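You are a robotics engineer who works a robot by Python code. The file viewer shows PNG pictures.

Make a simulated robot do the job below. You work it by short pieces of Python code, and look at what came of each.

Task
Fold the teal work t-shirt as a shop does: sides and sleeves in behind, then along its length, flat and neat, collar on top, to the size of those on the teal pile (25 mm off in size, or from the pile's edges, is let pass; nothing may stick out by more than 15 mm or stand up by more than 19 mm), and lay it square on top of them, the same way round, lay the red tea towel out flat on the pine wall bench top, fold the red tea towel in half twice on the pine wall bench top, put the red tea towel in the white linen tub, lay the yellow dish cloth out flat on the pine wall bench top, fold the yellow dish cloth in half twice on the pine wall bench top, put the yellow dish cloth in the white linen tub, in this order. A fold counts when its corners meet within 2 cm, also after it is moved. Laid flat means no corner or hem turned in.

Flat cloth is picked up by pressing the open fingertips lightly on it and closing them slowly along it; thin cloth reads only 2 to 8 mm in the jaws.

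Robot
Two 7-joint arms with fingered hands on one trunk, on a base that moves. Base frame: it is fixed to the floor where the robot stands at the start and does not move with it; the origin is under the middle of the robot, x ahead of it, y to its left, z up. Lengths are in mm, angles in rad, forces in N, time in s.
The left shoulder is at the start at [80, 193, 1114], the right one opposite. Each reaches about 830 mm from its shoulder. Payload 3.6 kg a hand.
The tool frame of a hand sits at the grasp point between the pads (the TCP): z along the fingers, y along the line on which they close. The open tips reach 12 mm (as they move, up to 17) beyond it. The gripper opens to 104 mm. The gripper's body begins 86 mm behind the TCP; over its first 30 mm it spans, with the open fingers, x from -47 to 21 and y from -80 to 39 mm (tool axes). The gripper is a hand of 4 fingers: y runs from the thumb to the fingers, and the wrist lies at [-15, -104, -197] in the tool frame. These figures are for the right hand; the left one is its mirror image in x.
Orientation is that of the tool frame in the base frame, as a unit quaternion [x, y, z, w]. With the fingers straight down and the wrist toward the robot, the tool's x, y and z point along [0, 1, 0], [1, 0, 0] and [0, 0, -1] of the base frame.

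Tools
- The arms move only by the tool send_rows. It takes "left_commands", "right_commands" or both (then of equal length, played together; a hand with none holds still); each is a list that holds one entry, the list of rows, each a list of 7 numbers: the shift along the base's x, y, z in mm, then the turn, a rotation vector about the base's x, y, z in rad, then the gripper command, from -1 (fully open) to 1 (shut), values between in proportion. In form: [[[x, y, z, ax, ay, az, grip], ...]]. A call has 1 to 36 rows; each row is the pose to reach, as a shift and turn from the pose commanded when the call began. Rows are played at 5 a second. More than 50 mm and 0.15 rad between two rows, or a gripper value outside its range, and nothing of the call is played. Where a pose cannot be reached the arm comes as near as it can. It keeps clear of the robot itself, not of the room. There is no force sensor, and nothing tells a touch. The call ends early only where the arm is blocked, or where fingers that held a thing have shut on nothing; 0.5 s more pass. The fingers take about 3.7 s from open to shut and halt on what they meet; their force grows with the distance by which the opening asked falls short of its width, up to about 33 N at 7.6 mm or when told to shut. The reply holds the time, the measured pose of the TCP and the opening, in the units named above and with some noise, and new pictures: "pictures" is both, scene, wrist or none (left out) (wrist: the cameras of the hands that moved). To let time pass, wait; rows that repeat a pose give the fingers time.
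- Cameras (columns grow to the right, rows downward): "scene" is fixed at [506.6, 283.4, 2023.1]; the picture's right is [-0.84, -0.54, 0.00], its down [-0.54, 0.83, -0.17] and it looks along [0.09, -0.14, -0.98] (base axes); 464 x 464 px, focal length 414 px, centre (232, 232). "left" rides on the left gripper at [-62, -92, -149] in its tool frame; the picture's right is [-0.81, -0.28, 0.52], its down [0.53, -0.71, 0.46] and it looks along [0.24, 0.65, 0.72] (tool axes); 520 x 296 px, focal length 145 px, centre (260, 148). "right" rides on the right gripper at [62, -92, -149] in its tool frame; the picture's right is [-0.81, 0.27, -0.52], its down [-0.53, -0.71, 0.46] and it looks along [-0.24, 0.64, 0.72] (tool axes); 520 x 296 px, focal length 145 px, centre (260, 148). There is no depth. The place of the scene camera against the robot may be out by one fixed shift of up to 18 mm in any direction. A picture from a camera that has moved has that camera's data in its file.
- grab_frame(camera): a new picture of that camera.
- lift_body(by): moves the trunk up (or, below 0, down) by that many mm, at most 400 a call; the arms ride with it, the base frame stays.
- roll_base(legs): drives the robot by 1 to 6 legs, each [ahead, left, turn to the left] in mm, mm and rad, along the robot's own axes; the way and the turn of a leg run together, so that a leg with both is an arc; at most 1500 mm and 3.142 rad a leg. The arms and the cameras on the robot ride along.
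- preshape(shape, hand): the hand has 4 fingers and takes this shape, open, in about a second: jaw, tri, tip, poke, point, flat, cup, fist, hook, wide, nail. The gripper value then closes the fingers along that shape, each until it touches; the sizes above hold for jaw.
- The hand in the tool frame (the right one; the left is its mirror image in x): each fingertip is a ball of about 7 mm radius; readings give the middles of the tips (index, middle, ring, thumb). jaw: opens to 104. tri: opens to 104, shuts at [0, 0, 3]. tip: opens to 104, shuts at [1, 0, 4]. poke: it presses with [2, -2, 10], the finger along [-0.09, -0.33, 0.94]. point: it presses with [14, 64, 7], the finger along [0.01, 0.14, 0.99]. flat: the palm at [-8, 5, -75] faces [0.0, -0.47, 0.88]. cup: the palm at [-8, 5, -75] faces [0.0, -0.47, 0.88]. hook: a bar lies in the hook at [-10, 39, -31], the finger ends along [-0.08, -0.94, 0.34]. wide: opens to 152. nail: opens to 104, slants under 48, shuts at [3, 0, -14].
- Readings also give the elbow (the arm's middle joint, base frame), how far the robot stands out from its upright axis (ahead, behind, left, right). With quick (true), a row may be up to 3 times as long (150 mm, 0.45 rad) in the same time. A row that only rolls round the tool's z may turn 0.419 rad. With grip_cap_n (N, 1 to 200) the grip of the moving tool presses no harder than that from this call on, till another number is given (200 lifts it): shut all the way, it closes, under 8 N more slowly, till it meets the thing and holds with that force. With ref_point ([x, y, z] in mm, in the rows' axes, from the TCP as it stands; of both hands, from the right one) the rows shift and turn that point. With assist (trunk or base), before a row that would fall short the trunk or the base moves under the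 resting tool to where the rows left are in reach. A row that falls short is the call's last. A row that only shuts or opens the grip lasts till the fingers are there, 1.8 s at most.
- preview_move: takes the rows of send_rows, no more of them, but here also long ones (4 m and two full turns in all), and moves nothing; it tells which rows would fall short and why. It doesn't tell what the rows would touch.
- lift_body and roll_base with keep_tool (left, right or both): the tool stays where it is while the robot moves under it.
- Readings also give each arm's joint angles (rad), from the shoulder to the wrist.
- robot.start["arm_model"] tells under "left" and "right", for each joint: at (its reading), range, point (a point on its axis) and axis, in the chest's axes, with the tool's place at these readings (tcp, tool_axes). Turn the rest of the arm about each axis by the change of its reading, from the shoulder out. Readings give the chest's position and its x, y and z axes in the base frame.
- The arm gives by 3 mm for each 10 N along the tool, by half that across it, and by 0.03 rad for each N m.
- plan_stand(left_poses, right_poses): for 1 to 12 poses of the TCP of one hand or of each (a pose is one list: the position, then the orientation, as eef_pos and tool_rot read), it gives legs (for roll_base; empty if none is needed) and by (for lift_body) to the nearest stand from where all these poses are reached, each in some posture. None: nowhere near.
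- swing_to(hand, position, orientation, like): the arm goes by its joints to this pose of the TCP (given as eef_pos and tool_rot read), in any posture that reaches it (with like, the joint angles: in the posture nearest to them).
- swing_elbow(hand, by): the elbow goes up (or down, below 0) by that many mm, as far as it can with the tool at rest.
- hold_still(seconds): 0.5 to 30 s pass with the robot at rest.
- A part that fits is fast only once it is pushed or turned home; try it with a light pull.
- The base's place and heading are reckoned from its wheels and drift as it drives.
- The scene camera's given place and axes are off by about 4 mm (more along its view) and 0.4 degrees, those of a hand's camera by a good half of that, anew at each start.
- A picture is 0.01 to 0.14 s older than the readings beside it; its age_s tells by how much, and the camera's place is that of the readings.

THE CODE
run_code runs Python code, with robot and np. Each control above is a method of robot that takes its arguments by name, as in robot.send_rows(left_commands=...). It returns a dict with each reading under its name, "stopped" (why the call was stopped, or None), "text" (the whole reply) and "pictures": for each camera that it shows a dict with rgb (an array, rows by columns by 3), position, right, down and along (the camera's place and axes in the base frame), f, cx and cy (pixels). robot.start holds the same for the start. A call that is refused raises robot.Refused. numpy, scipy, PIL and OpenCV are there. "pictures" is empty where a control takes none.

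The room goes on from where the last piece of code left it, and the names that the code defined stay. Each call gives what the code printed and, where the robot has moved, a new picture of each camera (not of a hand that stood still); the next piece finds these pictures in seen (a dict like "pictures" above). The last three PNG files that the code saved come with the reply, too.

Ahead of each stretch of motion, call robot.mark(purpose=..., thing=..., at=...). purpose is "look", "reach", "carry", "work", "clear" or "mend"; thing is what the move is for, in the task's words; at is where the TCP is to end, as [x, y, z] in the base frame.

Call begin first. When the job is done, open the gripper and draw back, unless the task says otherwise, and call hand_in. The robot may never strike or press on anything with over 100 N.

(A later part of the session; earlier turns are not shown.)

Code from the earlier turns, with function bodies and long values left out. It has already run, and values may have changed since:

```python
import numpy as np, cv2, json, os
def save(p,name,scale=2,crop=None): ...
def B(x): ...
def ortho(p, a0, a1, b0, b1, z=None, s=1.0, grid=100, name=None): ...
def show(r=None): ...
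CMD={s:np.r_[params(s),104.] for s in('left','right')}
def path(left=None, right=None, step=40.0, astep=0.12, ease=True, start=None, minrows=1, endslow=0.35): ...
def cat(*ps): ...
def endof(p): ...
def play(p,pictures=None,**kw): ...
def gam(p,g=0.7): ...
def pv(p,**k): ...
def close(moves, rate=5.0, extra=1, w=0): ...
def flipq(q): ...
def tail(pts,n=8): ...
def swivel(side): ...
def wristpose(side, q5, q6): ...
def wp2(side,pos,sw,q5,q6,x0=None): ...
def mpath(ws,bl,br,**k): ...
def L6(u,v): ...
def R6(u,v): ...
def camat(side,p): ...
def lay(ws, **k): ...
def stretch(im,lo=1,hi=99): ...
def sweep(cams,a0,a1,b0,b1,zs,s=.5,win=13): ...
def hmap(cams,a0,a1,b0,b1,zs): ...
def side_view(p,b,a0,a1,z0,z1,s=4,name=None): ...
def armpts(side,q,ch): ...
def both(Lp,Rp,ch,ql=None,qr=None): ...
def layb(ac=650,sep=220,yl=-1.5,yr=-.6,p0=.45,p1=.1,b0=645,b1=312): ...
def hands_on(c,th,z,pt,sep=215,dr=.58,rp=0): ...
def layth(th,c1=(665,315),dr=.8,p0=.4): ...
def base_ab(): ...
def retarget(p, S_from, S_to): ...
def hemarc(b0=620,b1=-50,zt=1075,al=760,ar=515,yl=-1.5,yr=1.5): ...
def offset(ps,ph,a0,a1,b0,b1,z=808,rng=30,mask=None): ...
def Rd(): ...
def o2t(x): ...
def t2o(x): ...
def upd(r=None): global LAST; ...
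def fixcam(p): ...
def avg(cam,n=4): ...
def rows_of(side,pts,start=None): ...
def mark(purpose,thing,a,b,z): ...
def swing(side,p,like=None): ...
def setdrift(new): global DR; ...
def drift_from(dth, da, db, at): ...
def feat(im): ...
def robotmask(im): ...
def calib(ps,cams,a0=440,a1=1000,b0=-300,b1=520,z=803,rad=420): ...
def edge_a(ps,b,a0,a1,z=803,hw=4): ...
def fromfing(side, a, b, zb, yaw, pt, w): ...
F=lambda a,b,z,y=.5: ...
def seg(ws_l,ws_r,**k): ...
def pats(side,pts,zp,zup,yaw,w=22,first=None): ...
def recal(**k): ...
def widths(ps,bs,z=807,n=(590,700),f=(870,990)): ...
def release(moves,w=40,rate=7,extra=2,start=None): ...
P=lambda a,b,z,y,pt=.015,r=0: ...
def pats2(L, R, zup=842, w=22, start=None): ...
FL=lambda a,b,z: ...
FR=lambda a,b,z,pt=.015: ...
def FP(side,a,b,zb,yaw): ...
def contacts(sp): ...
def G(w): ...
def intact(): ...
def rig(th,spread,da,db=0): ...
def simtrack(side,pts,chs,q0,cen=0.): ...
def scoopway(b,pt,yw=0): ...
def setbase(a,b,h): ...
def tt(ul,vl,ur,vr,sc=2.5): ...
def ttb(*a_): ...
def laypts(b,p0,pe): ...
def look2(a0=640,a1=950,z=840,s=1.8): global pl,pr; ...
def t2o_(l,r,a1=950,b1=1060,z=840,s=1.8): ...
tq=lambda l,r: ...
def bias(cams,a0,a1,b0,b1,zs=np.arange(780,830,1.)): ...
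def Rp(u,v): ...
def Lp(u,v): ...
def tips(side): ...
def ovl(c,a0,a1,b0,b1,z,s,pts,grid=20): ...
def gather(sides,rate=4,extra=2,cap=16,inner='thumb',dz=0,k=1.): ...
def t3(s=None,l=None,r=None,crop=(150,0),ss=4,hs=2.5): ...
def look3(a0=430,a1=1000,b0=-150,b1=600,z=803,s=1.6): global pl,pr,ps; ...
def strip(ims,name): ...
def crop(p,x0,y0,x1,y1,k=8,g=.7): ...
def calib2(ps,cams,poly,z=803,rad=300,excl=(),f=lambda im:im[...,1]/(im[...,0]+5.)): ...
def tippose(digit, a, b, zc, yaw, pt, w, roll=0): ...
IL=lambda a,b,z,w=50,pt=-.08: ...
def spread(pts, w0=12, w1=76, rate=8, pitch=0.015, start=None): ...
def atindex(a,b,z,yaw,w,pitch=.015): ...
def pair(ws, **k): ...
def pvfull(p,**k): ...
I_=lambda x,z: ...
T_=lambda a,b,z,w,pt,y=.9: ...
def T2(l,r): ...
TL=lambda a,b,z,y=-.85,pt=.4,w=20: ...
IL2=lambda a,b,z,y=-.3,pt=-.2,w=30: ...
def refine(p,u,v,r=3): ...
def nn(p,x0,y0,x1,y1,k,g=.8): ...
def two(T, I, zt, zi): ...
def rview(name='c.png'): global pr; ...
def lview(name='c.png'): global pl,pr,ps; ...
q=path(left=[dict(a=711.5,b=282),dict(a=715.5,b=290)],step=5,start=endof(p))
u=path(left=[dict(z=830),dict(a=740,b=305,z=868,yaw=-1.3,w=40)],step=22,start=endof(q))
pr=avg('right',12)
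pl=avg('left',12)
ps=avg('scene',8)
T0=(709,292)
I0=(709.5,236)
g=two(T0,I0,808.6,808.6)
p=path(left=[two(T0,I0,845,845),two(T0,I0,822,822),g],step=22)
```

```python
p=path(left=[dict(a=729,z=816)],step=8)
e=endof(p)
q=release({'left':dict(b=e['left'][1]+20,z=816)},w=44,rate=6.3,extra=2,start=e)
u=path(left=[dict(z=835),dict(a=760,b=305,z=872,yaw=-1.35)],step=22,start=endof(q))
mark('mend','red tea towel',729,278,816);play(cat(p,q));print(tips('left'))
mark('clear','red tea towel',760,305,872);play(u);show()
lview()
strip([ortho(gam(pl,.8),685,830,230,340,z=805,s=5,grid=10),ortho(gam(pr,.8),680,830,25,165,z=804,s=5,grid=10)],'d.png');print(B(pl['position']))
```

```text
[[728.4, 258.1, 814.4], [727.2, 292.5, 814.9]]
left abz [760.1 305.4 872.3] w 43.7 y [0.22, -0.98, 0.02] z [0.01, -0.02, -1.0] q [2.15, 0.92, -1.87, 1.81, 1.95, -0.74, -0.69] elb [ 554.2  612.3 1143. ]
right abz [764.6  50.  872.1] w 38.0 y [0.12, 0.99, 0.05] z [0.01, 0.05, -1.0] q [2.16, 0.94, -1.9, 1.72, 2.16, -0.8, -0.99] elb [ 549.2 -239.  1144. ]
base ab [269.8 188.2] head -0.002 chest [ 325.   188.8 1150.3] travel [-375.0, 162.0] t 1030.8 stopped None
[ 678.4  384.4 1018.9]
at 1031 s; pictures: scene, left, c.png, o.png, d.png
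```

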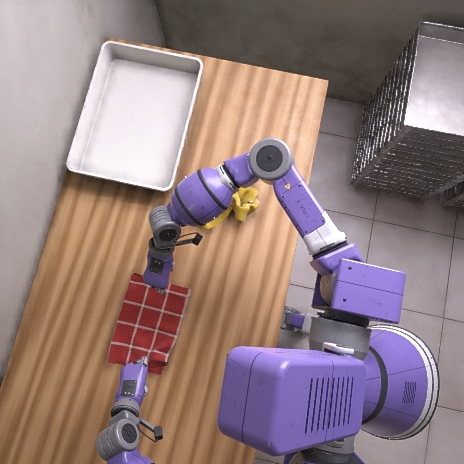

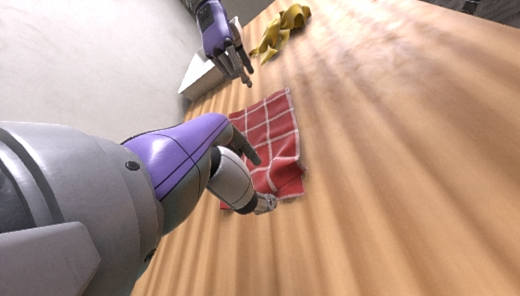

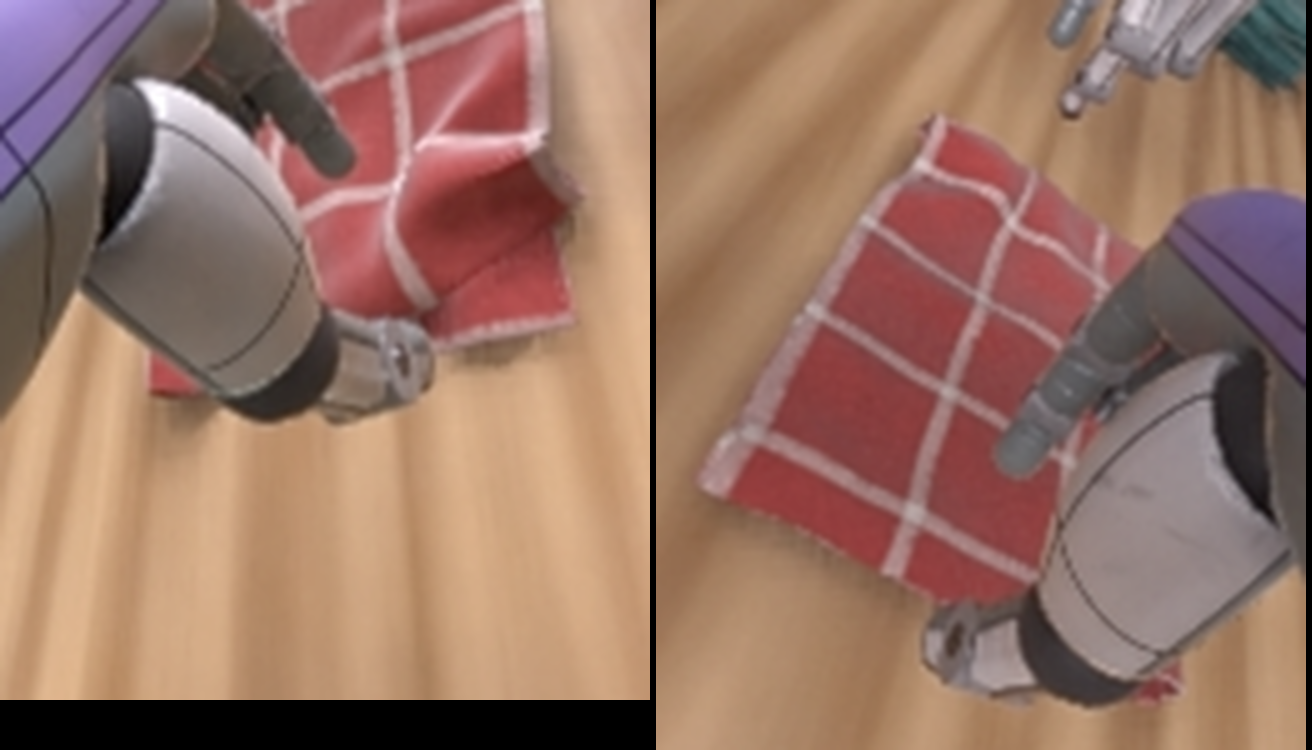

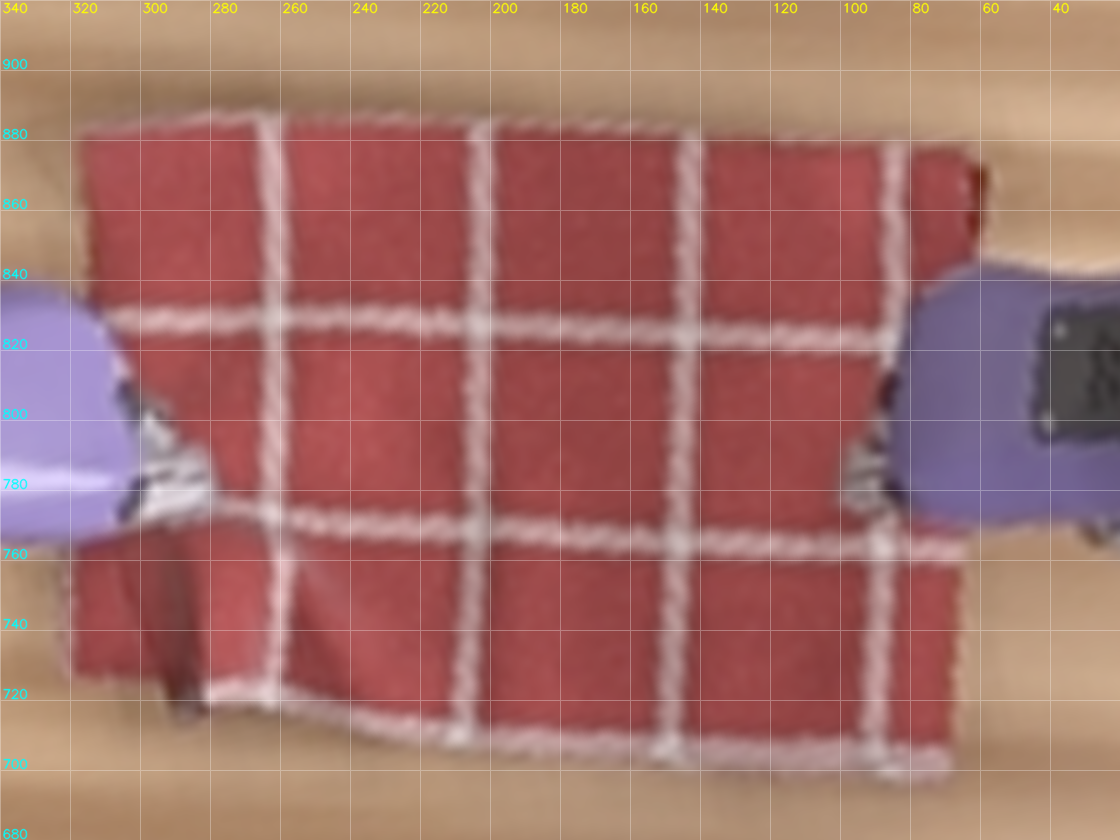

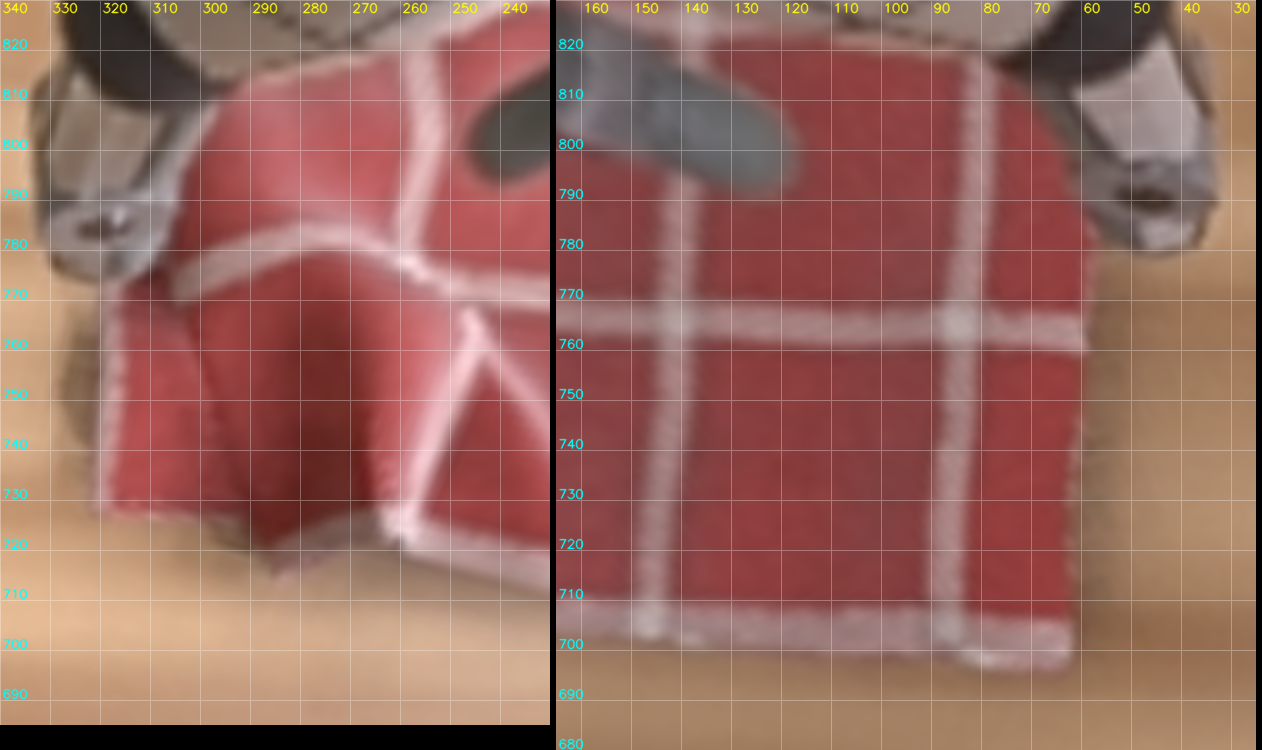

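```python
tp=lambda a,b,z: tippose('thumb',a,b,z,-1.45,.42,44)
p=path(left=[tp(720,308,840),tp(719.5,300,827),tp(719.5,283,821),tp(719.5,277,814),tp(719.5,277,809.8)],step=14)
q=path(left=[tp(720,306,809.8)],step=7,start=endof(p))
u=path(left=[tp(722,310,830),dict(a=765,b=305,z=872,yaw=-1.3,pitch=.05)],step=22,start=endof(q))
for x in (p,q,u): x['left'][:,6]=44
print(pv(cat(p,q,u)))
if 'every row' in pv(cat(p,q,u)):
    mark('mend','red tea towel',*tp(720,306,809.8)[:3]);play(cat(p,q));print(tips('left'))
    mark('clear','red tea towel',765,305,872);play(u);show()
    lview()
    strip([ortho(gam(pl,.8),685,830,230,340,z=805,s=5,grid=10),ortho(gam(pr,.8),680,830,25,165,z=804,s=5,grid=10)],'d.png');print(B(pl['position']))
```

```text
22 rows: every row is in reach
[[726.9, 251.0, 834.4], [720.4, 303.9, 811.8]]
left abz [765.4 305.3 871.7] w 45.0 y [0.27, -0.96, 0.05] z [0.01, -0.05, -1.0] q [2.14, 0.94, -1.87, 1.82, 1.93, -0.7, -0.64] elb [ 550.8  615.3 1140. ]
right abz [764.7  49.9 872.1] w 38.0 y [0.12, 0.99, 0.05] z [0.01, 0.05, -1.0] q [2.16, 0.93, -1.9, 1.72, 2.16, -0.8, -0.99] elb [ 549.2 -239.  1145. ]
base ab [269.8 188.2] head -0.002 chest [ 324.9  188.8 1150.9] travel [-375.0, 162.0] t 1036.1 stopped None
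[ 678.2  383.4 1015.6]
at 1036 s; pictures: scene, left, c.png, o.png, d.png
```

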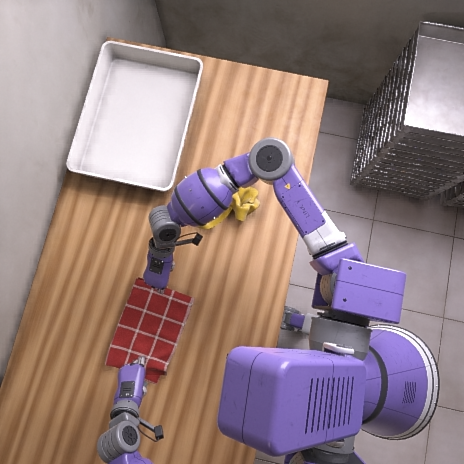

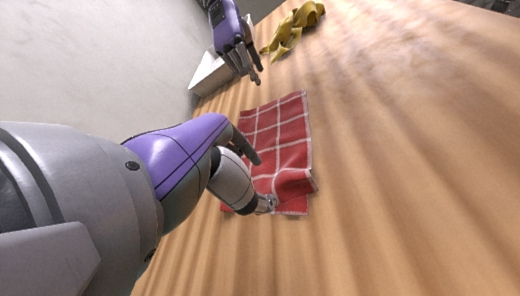

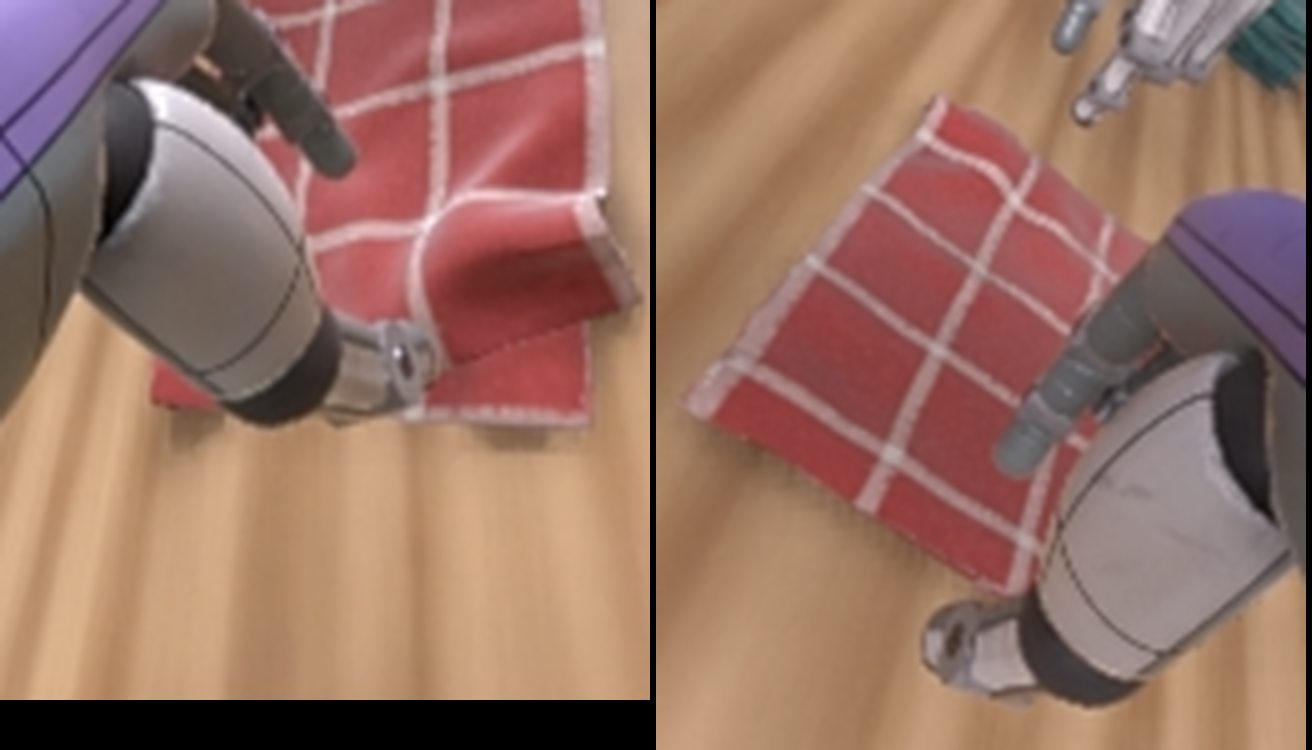

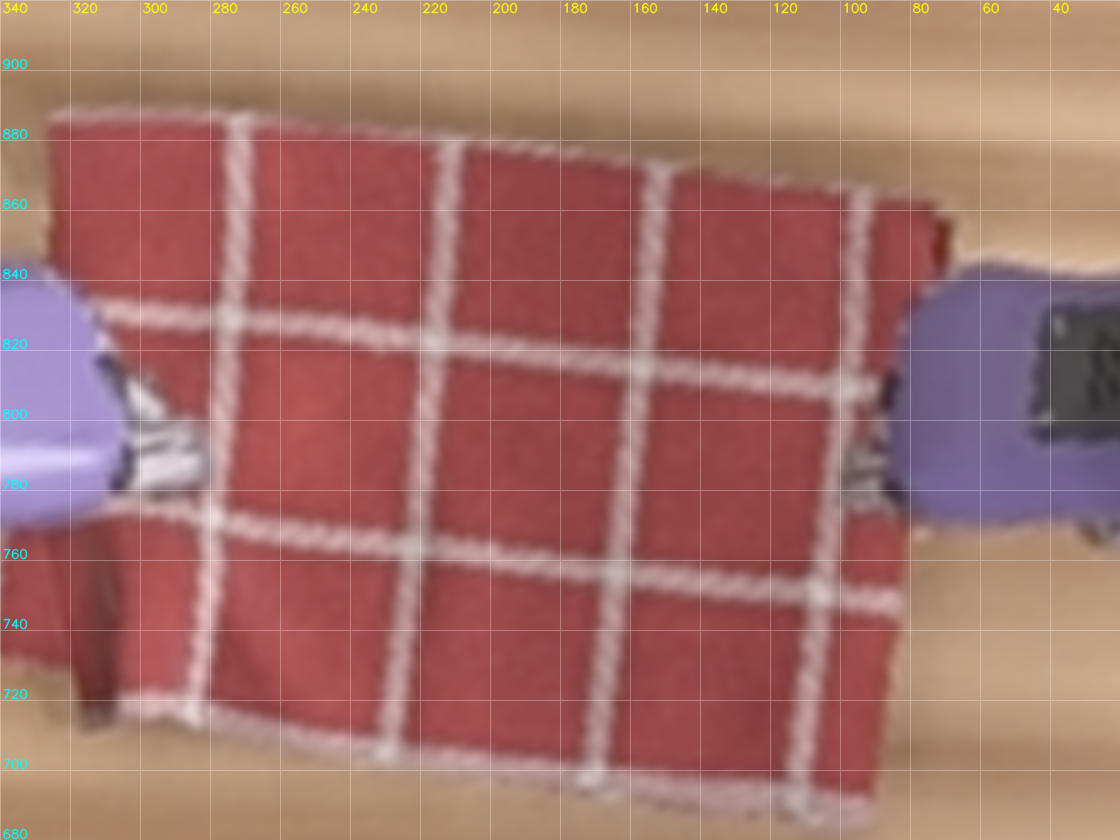

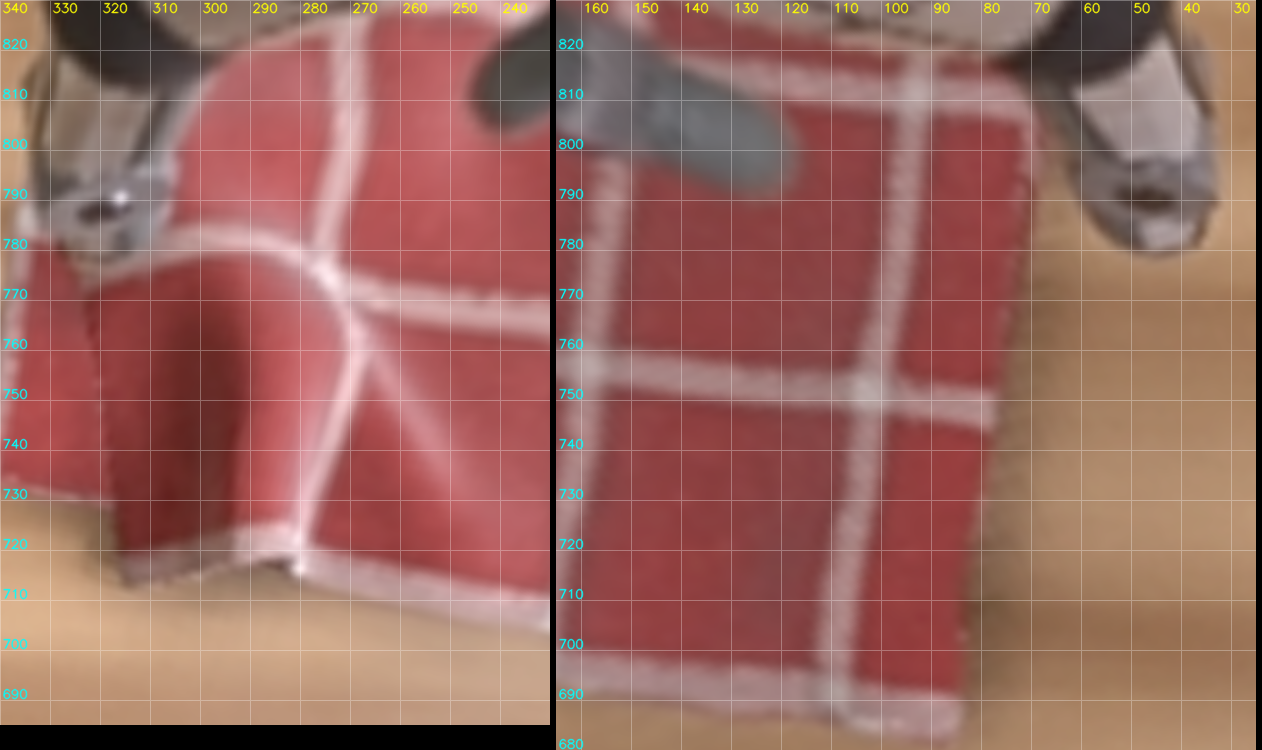

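```python
Tr=(700.5,101);Ir=(707,153)
tp=lambda a,b,z: tippose('thumb',a,b,z,-1.45,.42,44)
p=path(left=[tp(724,330,842),tp(722.5,325,829)],right=[two(Tr,Ir,835,835),two(Tr,Ir,810,810)],step=22)
p['right'][:,6]=CMD['right'][6];p['left'][:,6]=44
p2=path(left=[tp(722,308,822),tp(721.5,304,815),tp(721.5,304,809.3)],step=12,start=endof(p))
q=path(left=[tp(725.5,334,809.3)],step=7,start={**endof(p),**endof(p2)})
for x in (p2,q): x['left'][:,6]=44
print(np.round(two(Tr,Ir,810,810),2),pv(p))
if 'every row' in pv(p):
    mark('mend','red tea towel',*tp(725.5,334,809.3)[:3]);play(p);print(tips('right'));play(cat(p2,q));print(tips('left'));show()
    lview()
    strip([ortho(gam(pl,.8),685,830,230,370,z=805,s=5,grid=10),ortho(gam(pr,.8),670,830,45,185,z=804,s=5,grid=10)],'d.png');print(B(pl['position']))
```

```text
[703.8 127.6 813.3   1.4   0.    0.   38.4] 8 rows: every row is in reach
[[707.3, 154.8, 812.3], [700.9, 100.9, 811.6]]
[[732.0, 279.2, 833.5], [725.6, 332.6, 810.0]]
left abz [728.7 307.3 825.7] w 43.7 y [0.11, -0.91, 0.41] z [0.05, -0.4, -0.91] q [1.65, 1.07, -1.56, 1.74, 2.46, -0.69, -1.48] elb [ 502.6  640.2 1065. ]
right abz [703.5 128.7 814.7] w 24.7 y [0.12, 0.99, 0.02] z [0.0, 0.02, -1.0] q [2.16, 0.78, -2.09, 1.94, 1.8, -0.49, -0.55] elb [ 580.4 -206.8 1141. ]
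base ab [269.8 188.2] head -0.002 chest [ 324.4  188.8 1151. ] travel [-375.0, 162.0] t 1040.8 stopped None
[649.4 443.3 924.1]
at 1041 s; pictures: scene, right, left, c.png, o.png, d.png
```

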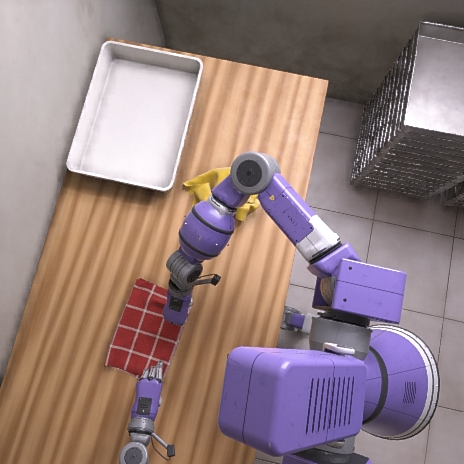

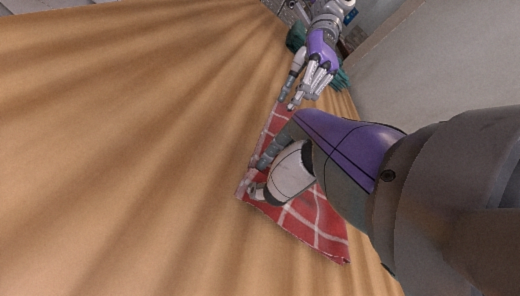

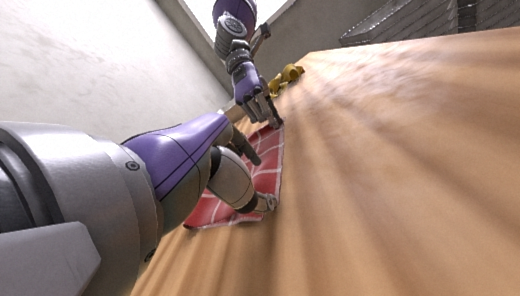

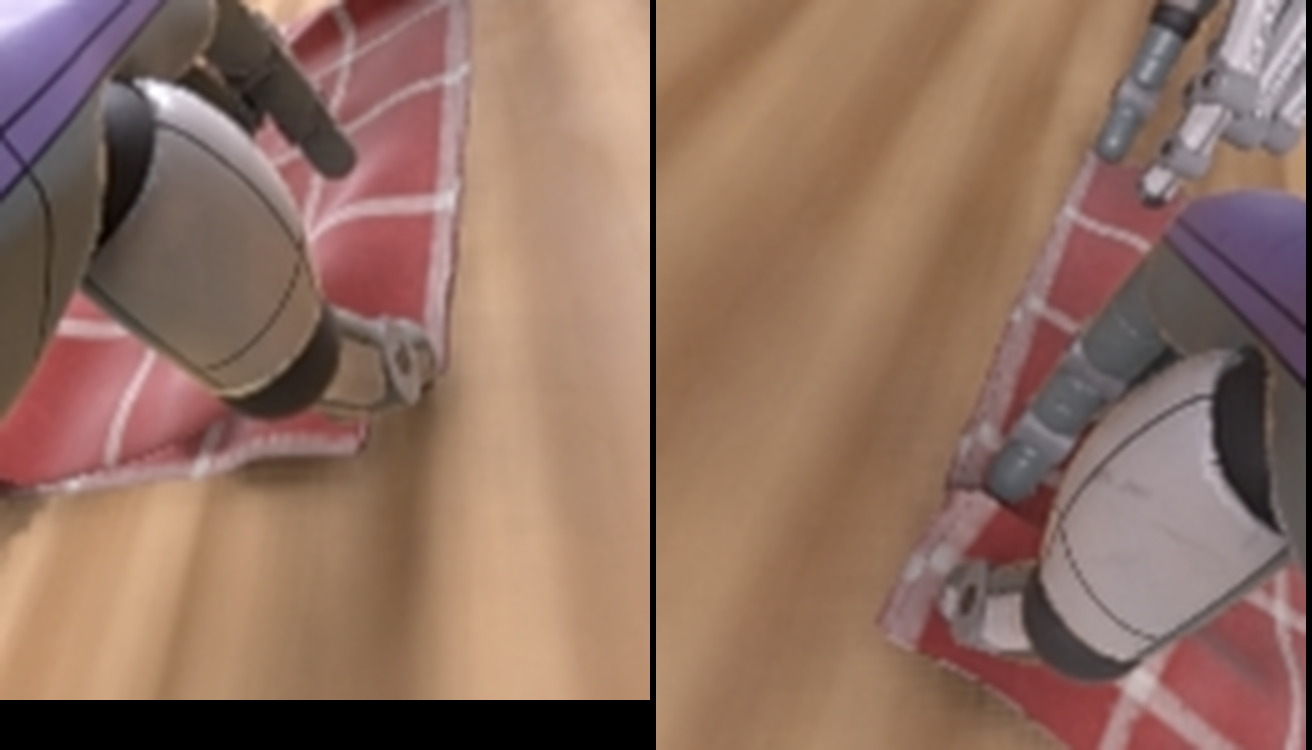

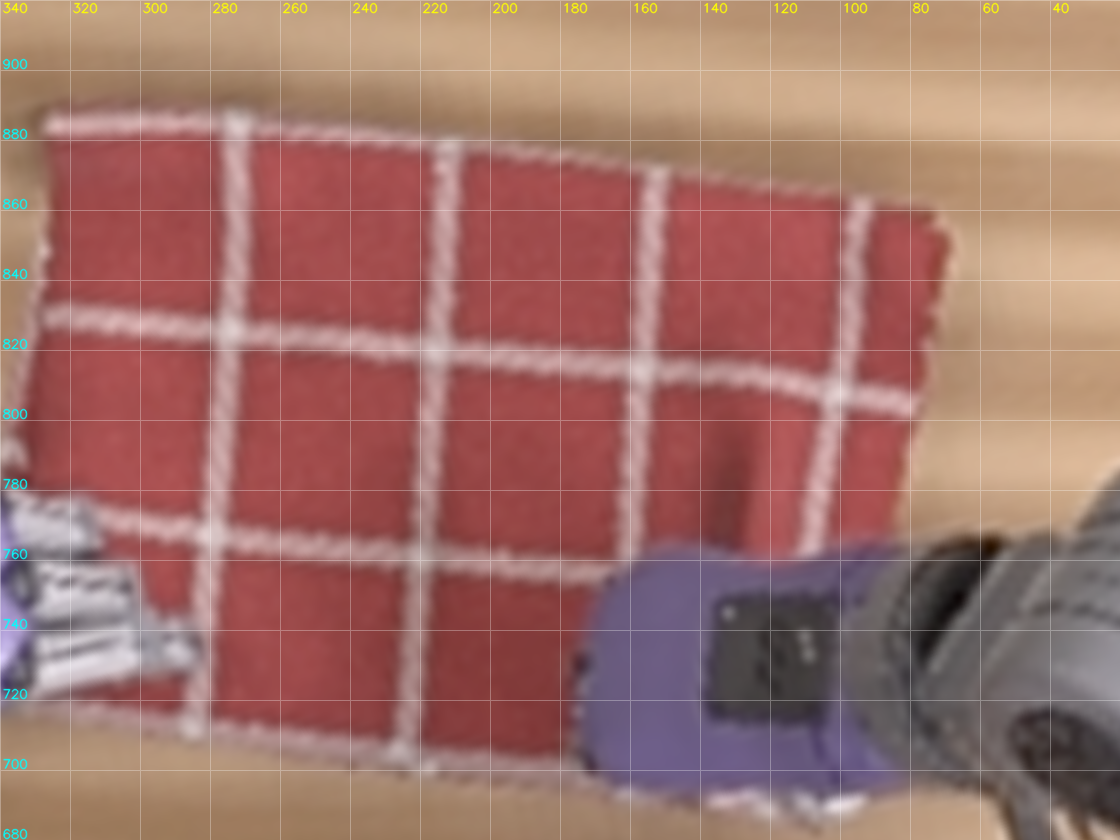

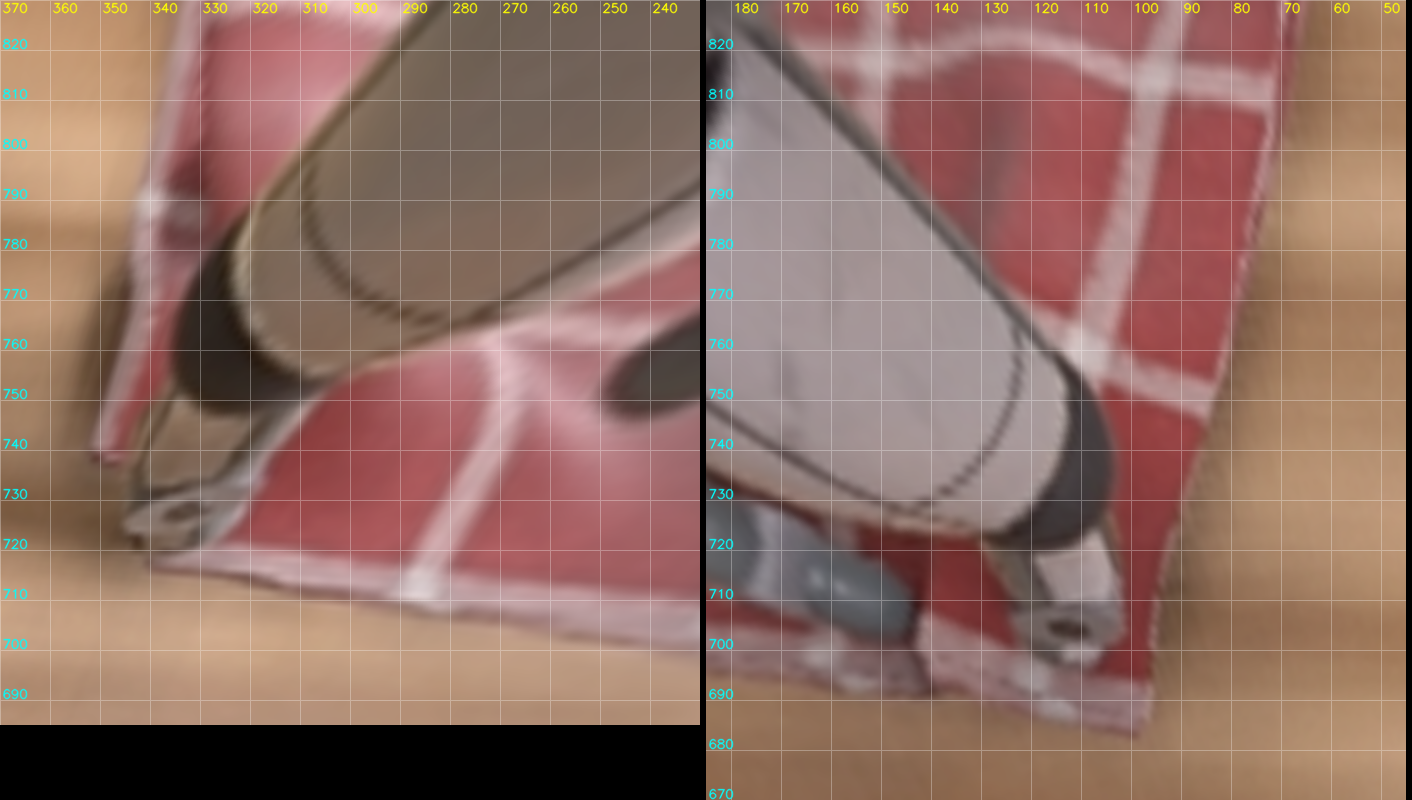

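```python
c=CMD['right'].copy()
p0={'right':np.array([[c[0],c[1],c[2]+1,*c[3:6],46],[c[0],c[1],c[2]+3,*c[3:6],46],[c[0],c[1],c[2]+8,*c[3:6],46]]),'left':np.array([CMD['left']+[0,0,k,0,0,0,0] for k in (0,3,10)])}
L=lambda a,b,z: tippose('thumb',a,b,z,-.25,.42,18)
Rr=lambda a,b,z: tippose('thumb',a,b,z,1.45,.42,18)
p=path(left=[dict(z=850),L(742,350,848)],right=[dict(z=845),Rr(815,235,862)],step=35,astep=.14,start=endof(p0))
print(pv(cat(p0,p)))
q=path(left=[L(745,346,808.5),L(745,346,808.5)],right=[Rr(815,318,812),Rr(837,320,812)],start=endof(p));print(pv(cat(p0,p,q)))
if 'every row' in pv(cat(p0,p,q)):
    mark('mend','red tea towel',*L(742,350,848)[:3]);play(cat(p0,p));show()
    pl=avg('left',10);pr=avg('right',10);ps=avg('scene',8)
    save(gam(pl,.8),'l.png',2.5);save(gam(pr,.8),'r.png',2.5)
    strip([ortho(gam(pl,.8),690,900,250,380,z=805,s=4.5,grid=10),ortho(gam(pr,.8),660,870,50,180,z=804,s=4.5,grid=10)],'d.png');print(B(pl['position']),B(pr['position']))
```

```text
14 rows: left hand would fall short: row 13, 14 (row 13: joint 3, 5 at its end (1 is at the shoulder); short by 2.0 mm and 0.052 rad; another posture of the arm reaches the last pose; with assist the robot looks for a place from which the 
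19 rows: left hand would fall short: row 13, 14, 15, 16 (row 13: joint 3, 5 at its end (1 is at the shoulder); short by 2.0 mm and 0.052 rad; another posture of the arm reaches the last pose; with assist the robot looks for a place from wh
at 1041 s; pictures: scene
```

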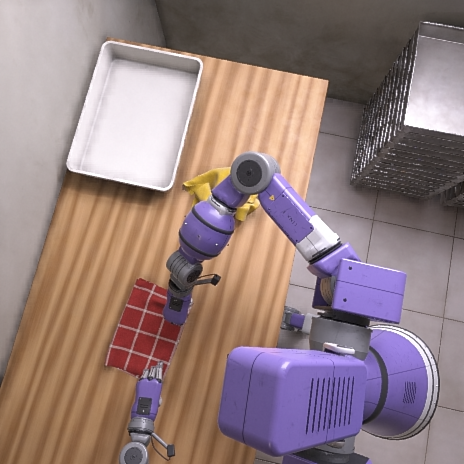

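```python
for yw,pt in ((-.25,.2),(-.25,.3),(-.45,.3),(-.45,.42)):
    L=lambda a,b,z: tippose('thumb',a,b,z,yw,pt,18)
    p=path(left=[dict(z=850,pitch=.25,yaw=-1.3),dict(z=852,pitch=.1,yaw=-.8),L(742,350,848)],right=[dict(z=845),dict(a=750,b=170,z=865,pitch=.2),Rr(815,235,862)],step=35,astep=.14,start=endof(p0))
    q=path(left=[L(745,346,808.5),L(745,346,808.5)],right=[Rr(815,318,812),Rr(837,320,812)],start=endof(p));print(yw,pt,pv(cat(p0,p,q))[:400])
```

```text
-0.25 0.2 20 rows: every row is in reach
-0.25 0.3 20 rows: every row is in reach
-0.45 0.3 19 rows: every row is in reach
-0.45 0.42 19 rows: every row is in reach
at 1041 s; pictures: scene
```

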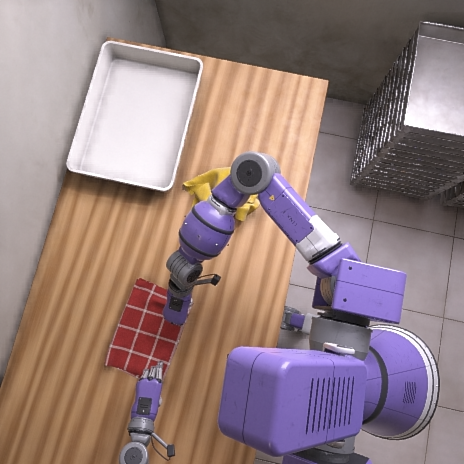

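```python
L=lambda a,b,z: tippose('thumb',a,b,z,-.25,.32,18)
p=path(left=[dict(z=850,pitch=.25,yaw=-1.3),dict(z=852,pitch=.1,yaw=-.8),L(742,350,848)],right=[dict(z=845),dict(a=750,b=170,z=865,pitch=.2),Rr(815,235,862)],step=35,astep=.14,start=endof(p0))
print(pv(cat(p0,p)))
if 'every row' in pv(cat(p0,p)):
    mark('mend','red tea towel',*L(742,350,848)[:3]);play(cat(p0,p));show()
    pl=avg('left',10);pr=avg('right',10);ps=avg('scene',8)
    save(gam(pl,.8),'l.png',2.5);save(gam(pr,.8),'r.png',2.5)
    strip([ortho(gam(pl,.8),690,900,250,380,z=805,s=4.5,grid=10),ortho(gam(pr,.8),660,870,50,180,z=804,s=4.5,grid=10)],'d.png');print(B(pl['position']),B(pr['position']))
```

```text
15 rows: every row is in reach
left abz [756.7 346.1 855.7] w 19.8 y [0.92, -0.23, 0.32] z [0.31, -0.08, -0.95] q [1.81, 1.14, -1.78, 2.32, 0.15, -0.96, 1.46] elb [ 490.6  653.7 1092. ]
right abz [816.1 249.5 871.3] w 21.6 y [0.11, 0.91, 0.41] z [0.05, 0.41, -0.91] q [1.84, 0.52, -1.6, 1.42, 2.29, -0.59, -1.1] elb [ 616.7 -134.6 1067. ]
base ab [269.8 188.2] head -0.002 chest [ 324.8  188.8 1151.3] travel [-375.0, 162.0] t 1044.6 stopped None
[610.3 319.2 967.3] [737.4 111.9 969.9]
at 1045 s; pictures: scene, right, left, l.png, r.png, d.png
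```

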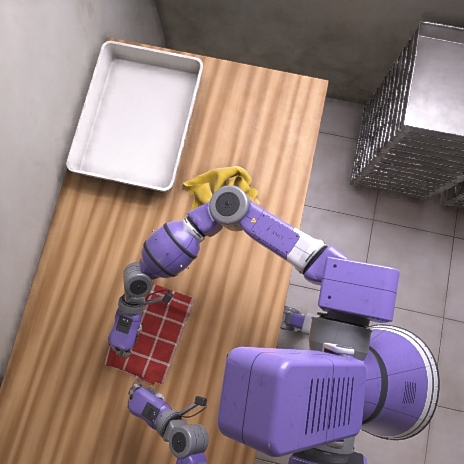

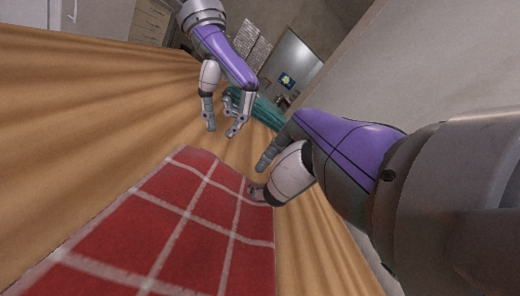

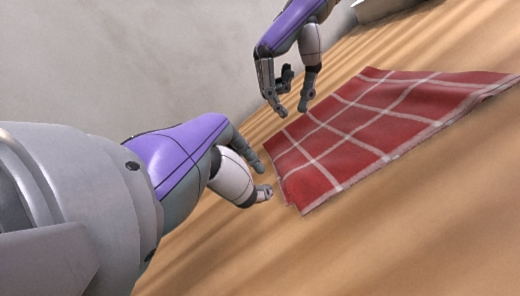

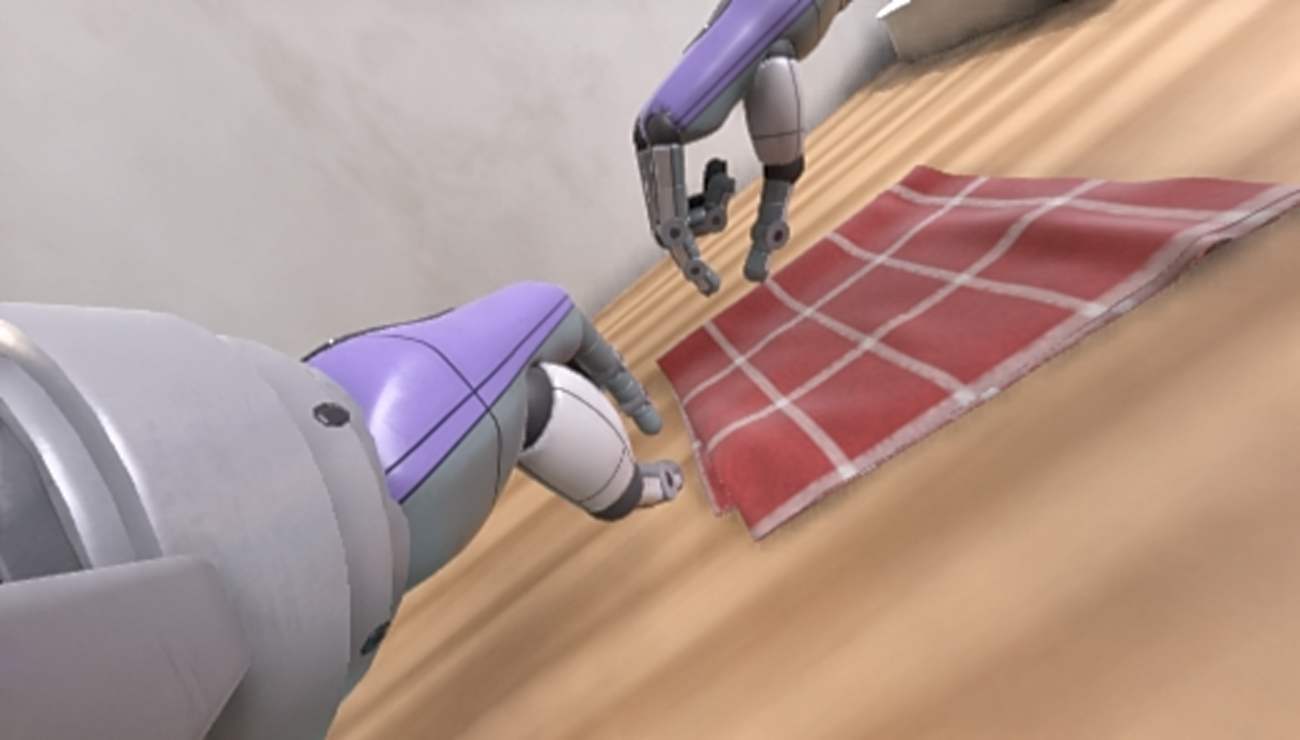

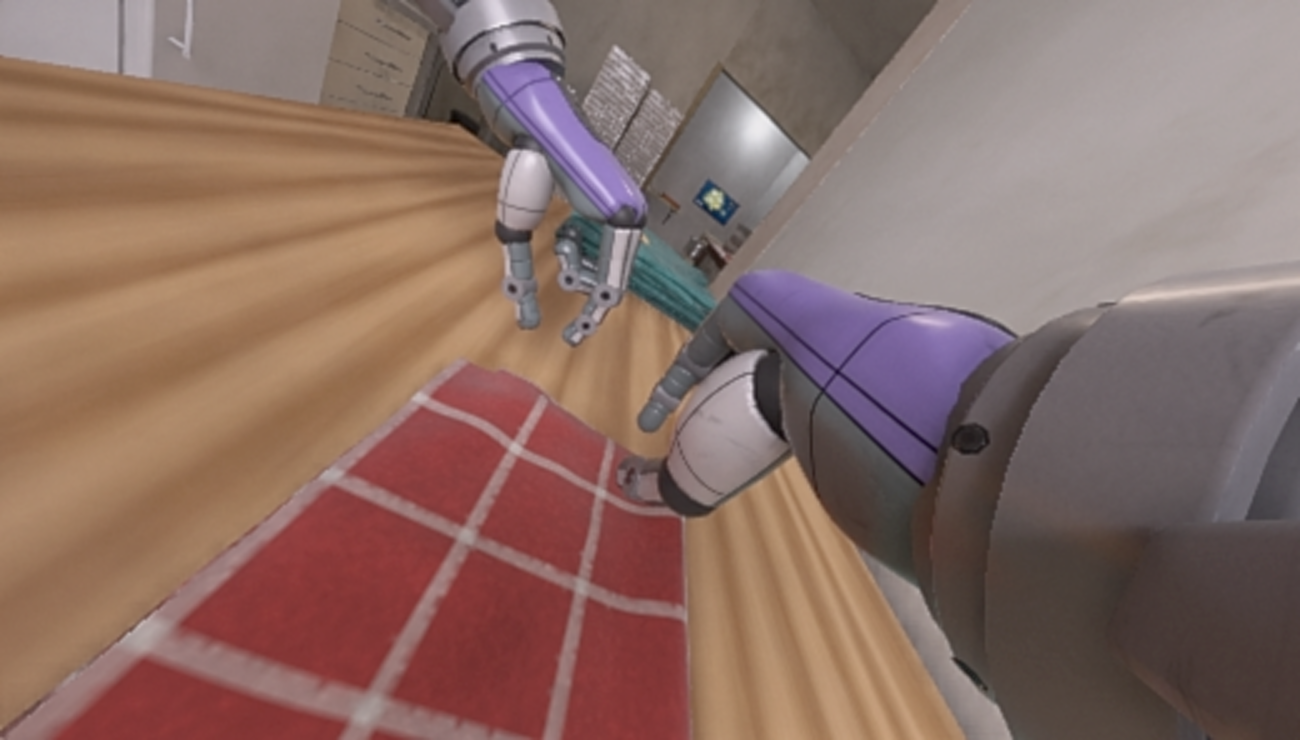

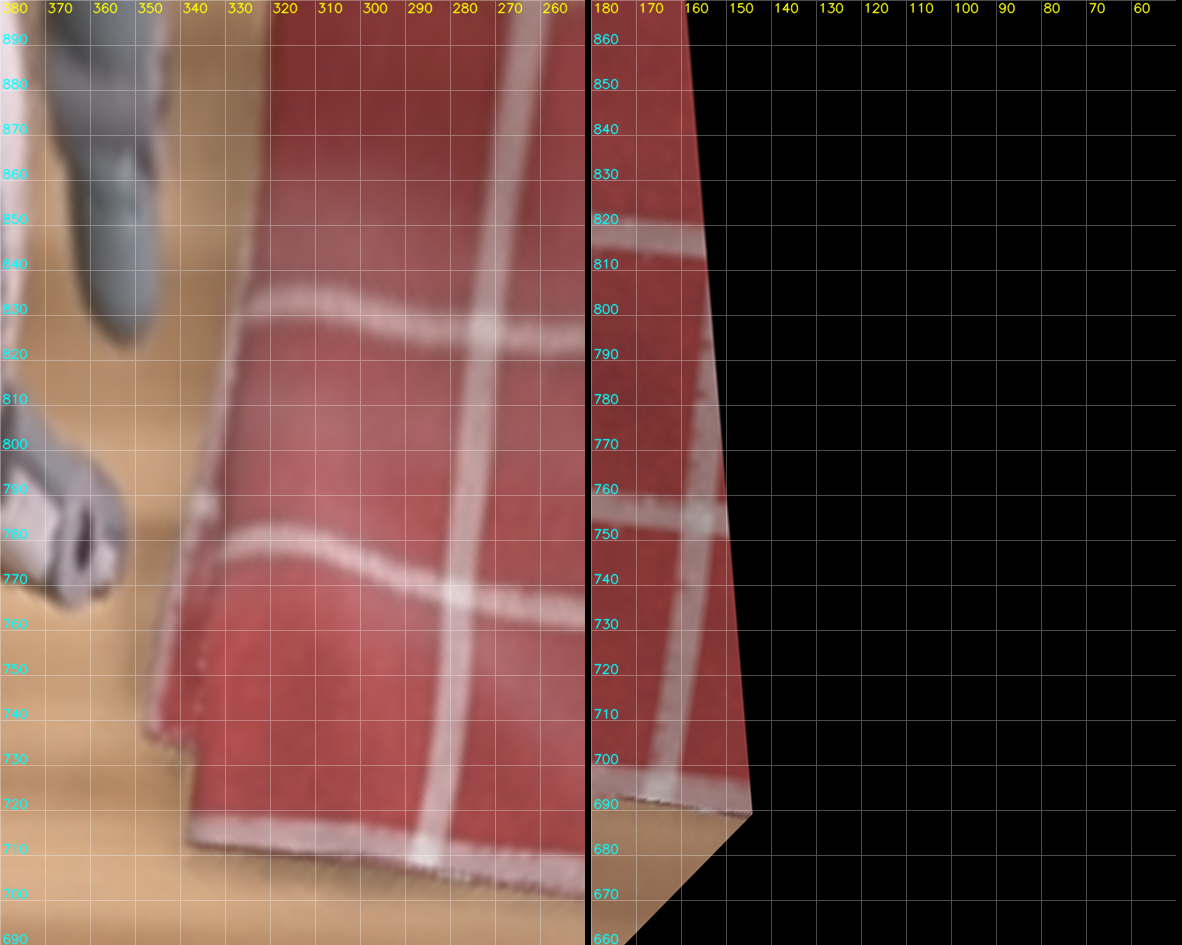

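```python
Rr=lambda a,b,z: tippose('thumb',a,b,z,1.25,.42,18)
p=path(left=[L(741.5,344.8,825),L(741.5,344.8,808.3)],right=[Rr(814,300,835),Rr(813,313,822)],step=20)
p2=path(right=[Rr(813,313,811.3)],step=6,start=endof(p))
q=path(right=[Rr(828,316,811.3)],step=5,start={**endof(p),**endof(p2)})
full={'left':np.vstack([p['left']]+[p['left'][-1]]*(len(p2['right'])+len(q['right']))),'right':np.vstack([p['right'],p2['right'],q['right']])}
print(pv(full))
def lv2():
    global pl,pr,ps
    pl=avg('left',10);pr=avg('right',10);ps=avg('scene',8)
    strip([nn(pl,230,110,400,250,5),ortho(gam(pl,.8),690,860,250,380,z=805,s=4.2,grid=10)],'d.png')
    ortho(gam(ps,.7),660,920,50,370,z=808,s=3.5,grid=20,name='o.png')
if 'every row' in pv(full):
    mark('mend','red tea towel',*Rr(828,316,811.3)[:3]);play(full);show();print(tips('left'),tips('right'));lv2()
```

```text
16 rows: every row is in reach
left abz [756.4 340.4 819.2] w 16.9 y [0.92, -0.24, 0.32] z [0.31, -0.08, -0.95] q [1.7, 1.09, -1.78, 2.25, 0.02, -0.94, 1.52] elb [ 496.5  644.9 1072. ]
right abz [831.4 329.2 821.3] w 21.6 y [0.29, 0.87, 0.41] z [0.13, 0.39, -0.91] q [1.85, 0.29, -1.8, 1.31, 2.15, -0.22, -0.82] elb [ 637.6  -66.7 1060. ]
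base ab [269.8 188.2] head -0.002 chest [ 324.5  188.7 1151.4] travel [-375.0, 162.0] t 1048.3 stopped None
[[772.7, 336.1, 820.3], [742.5, 343.7, 811.4]] [[836.8, 343.8, 824.8], [826.8, 314.4, 812.1]]
at 1048 s; pictures: scene, right, left, d.png, o.png
```

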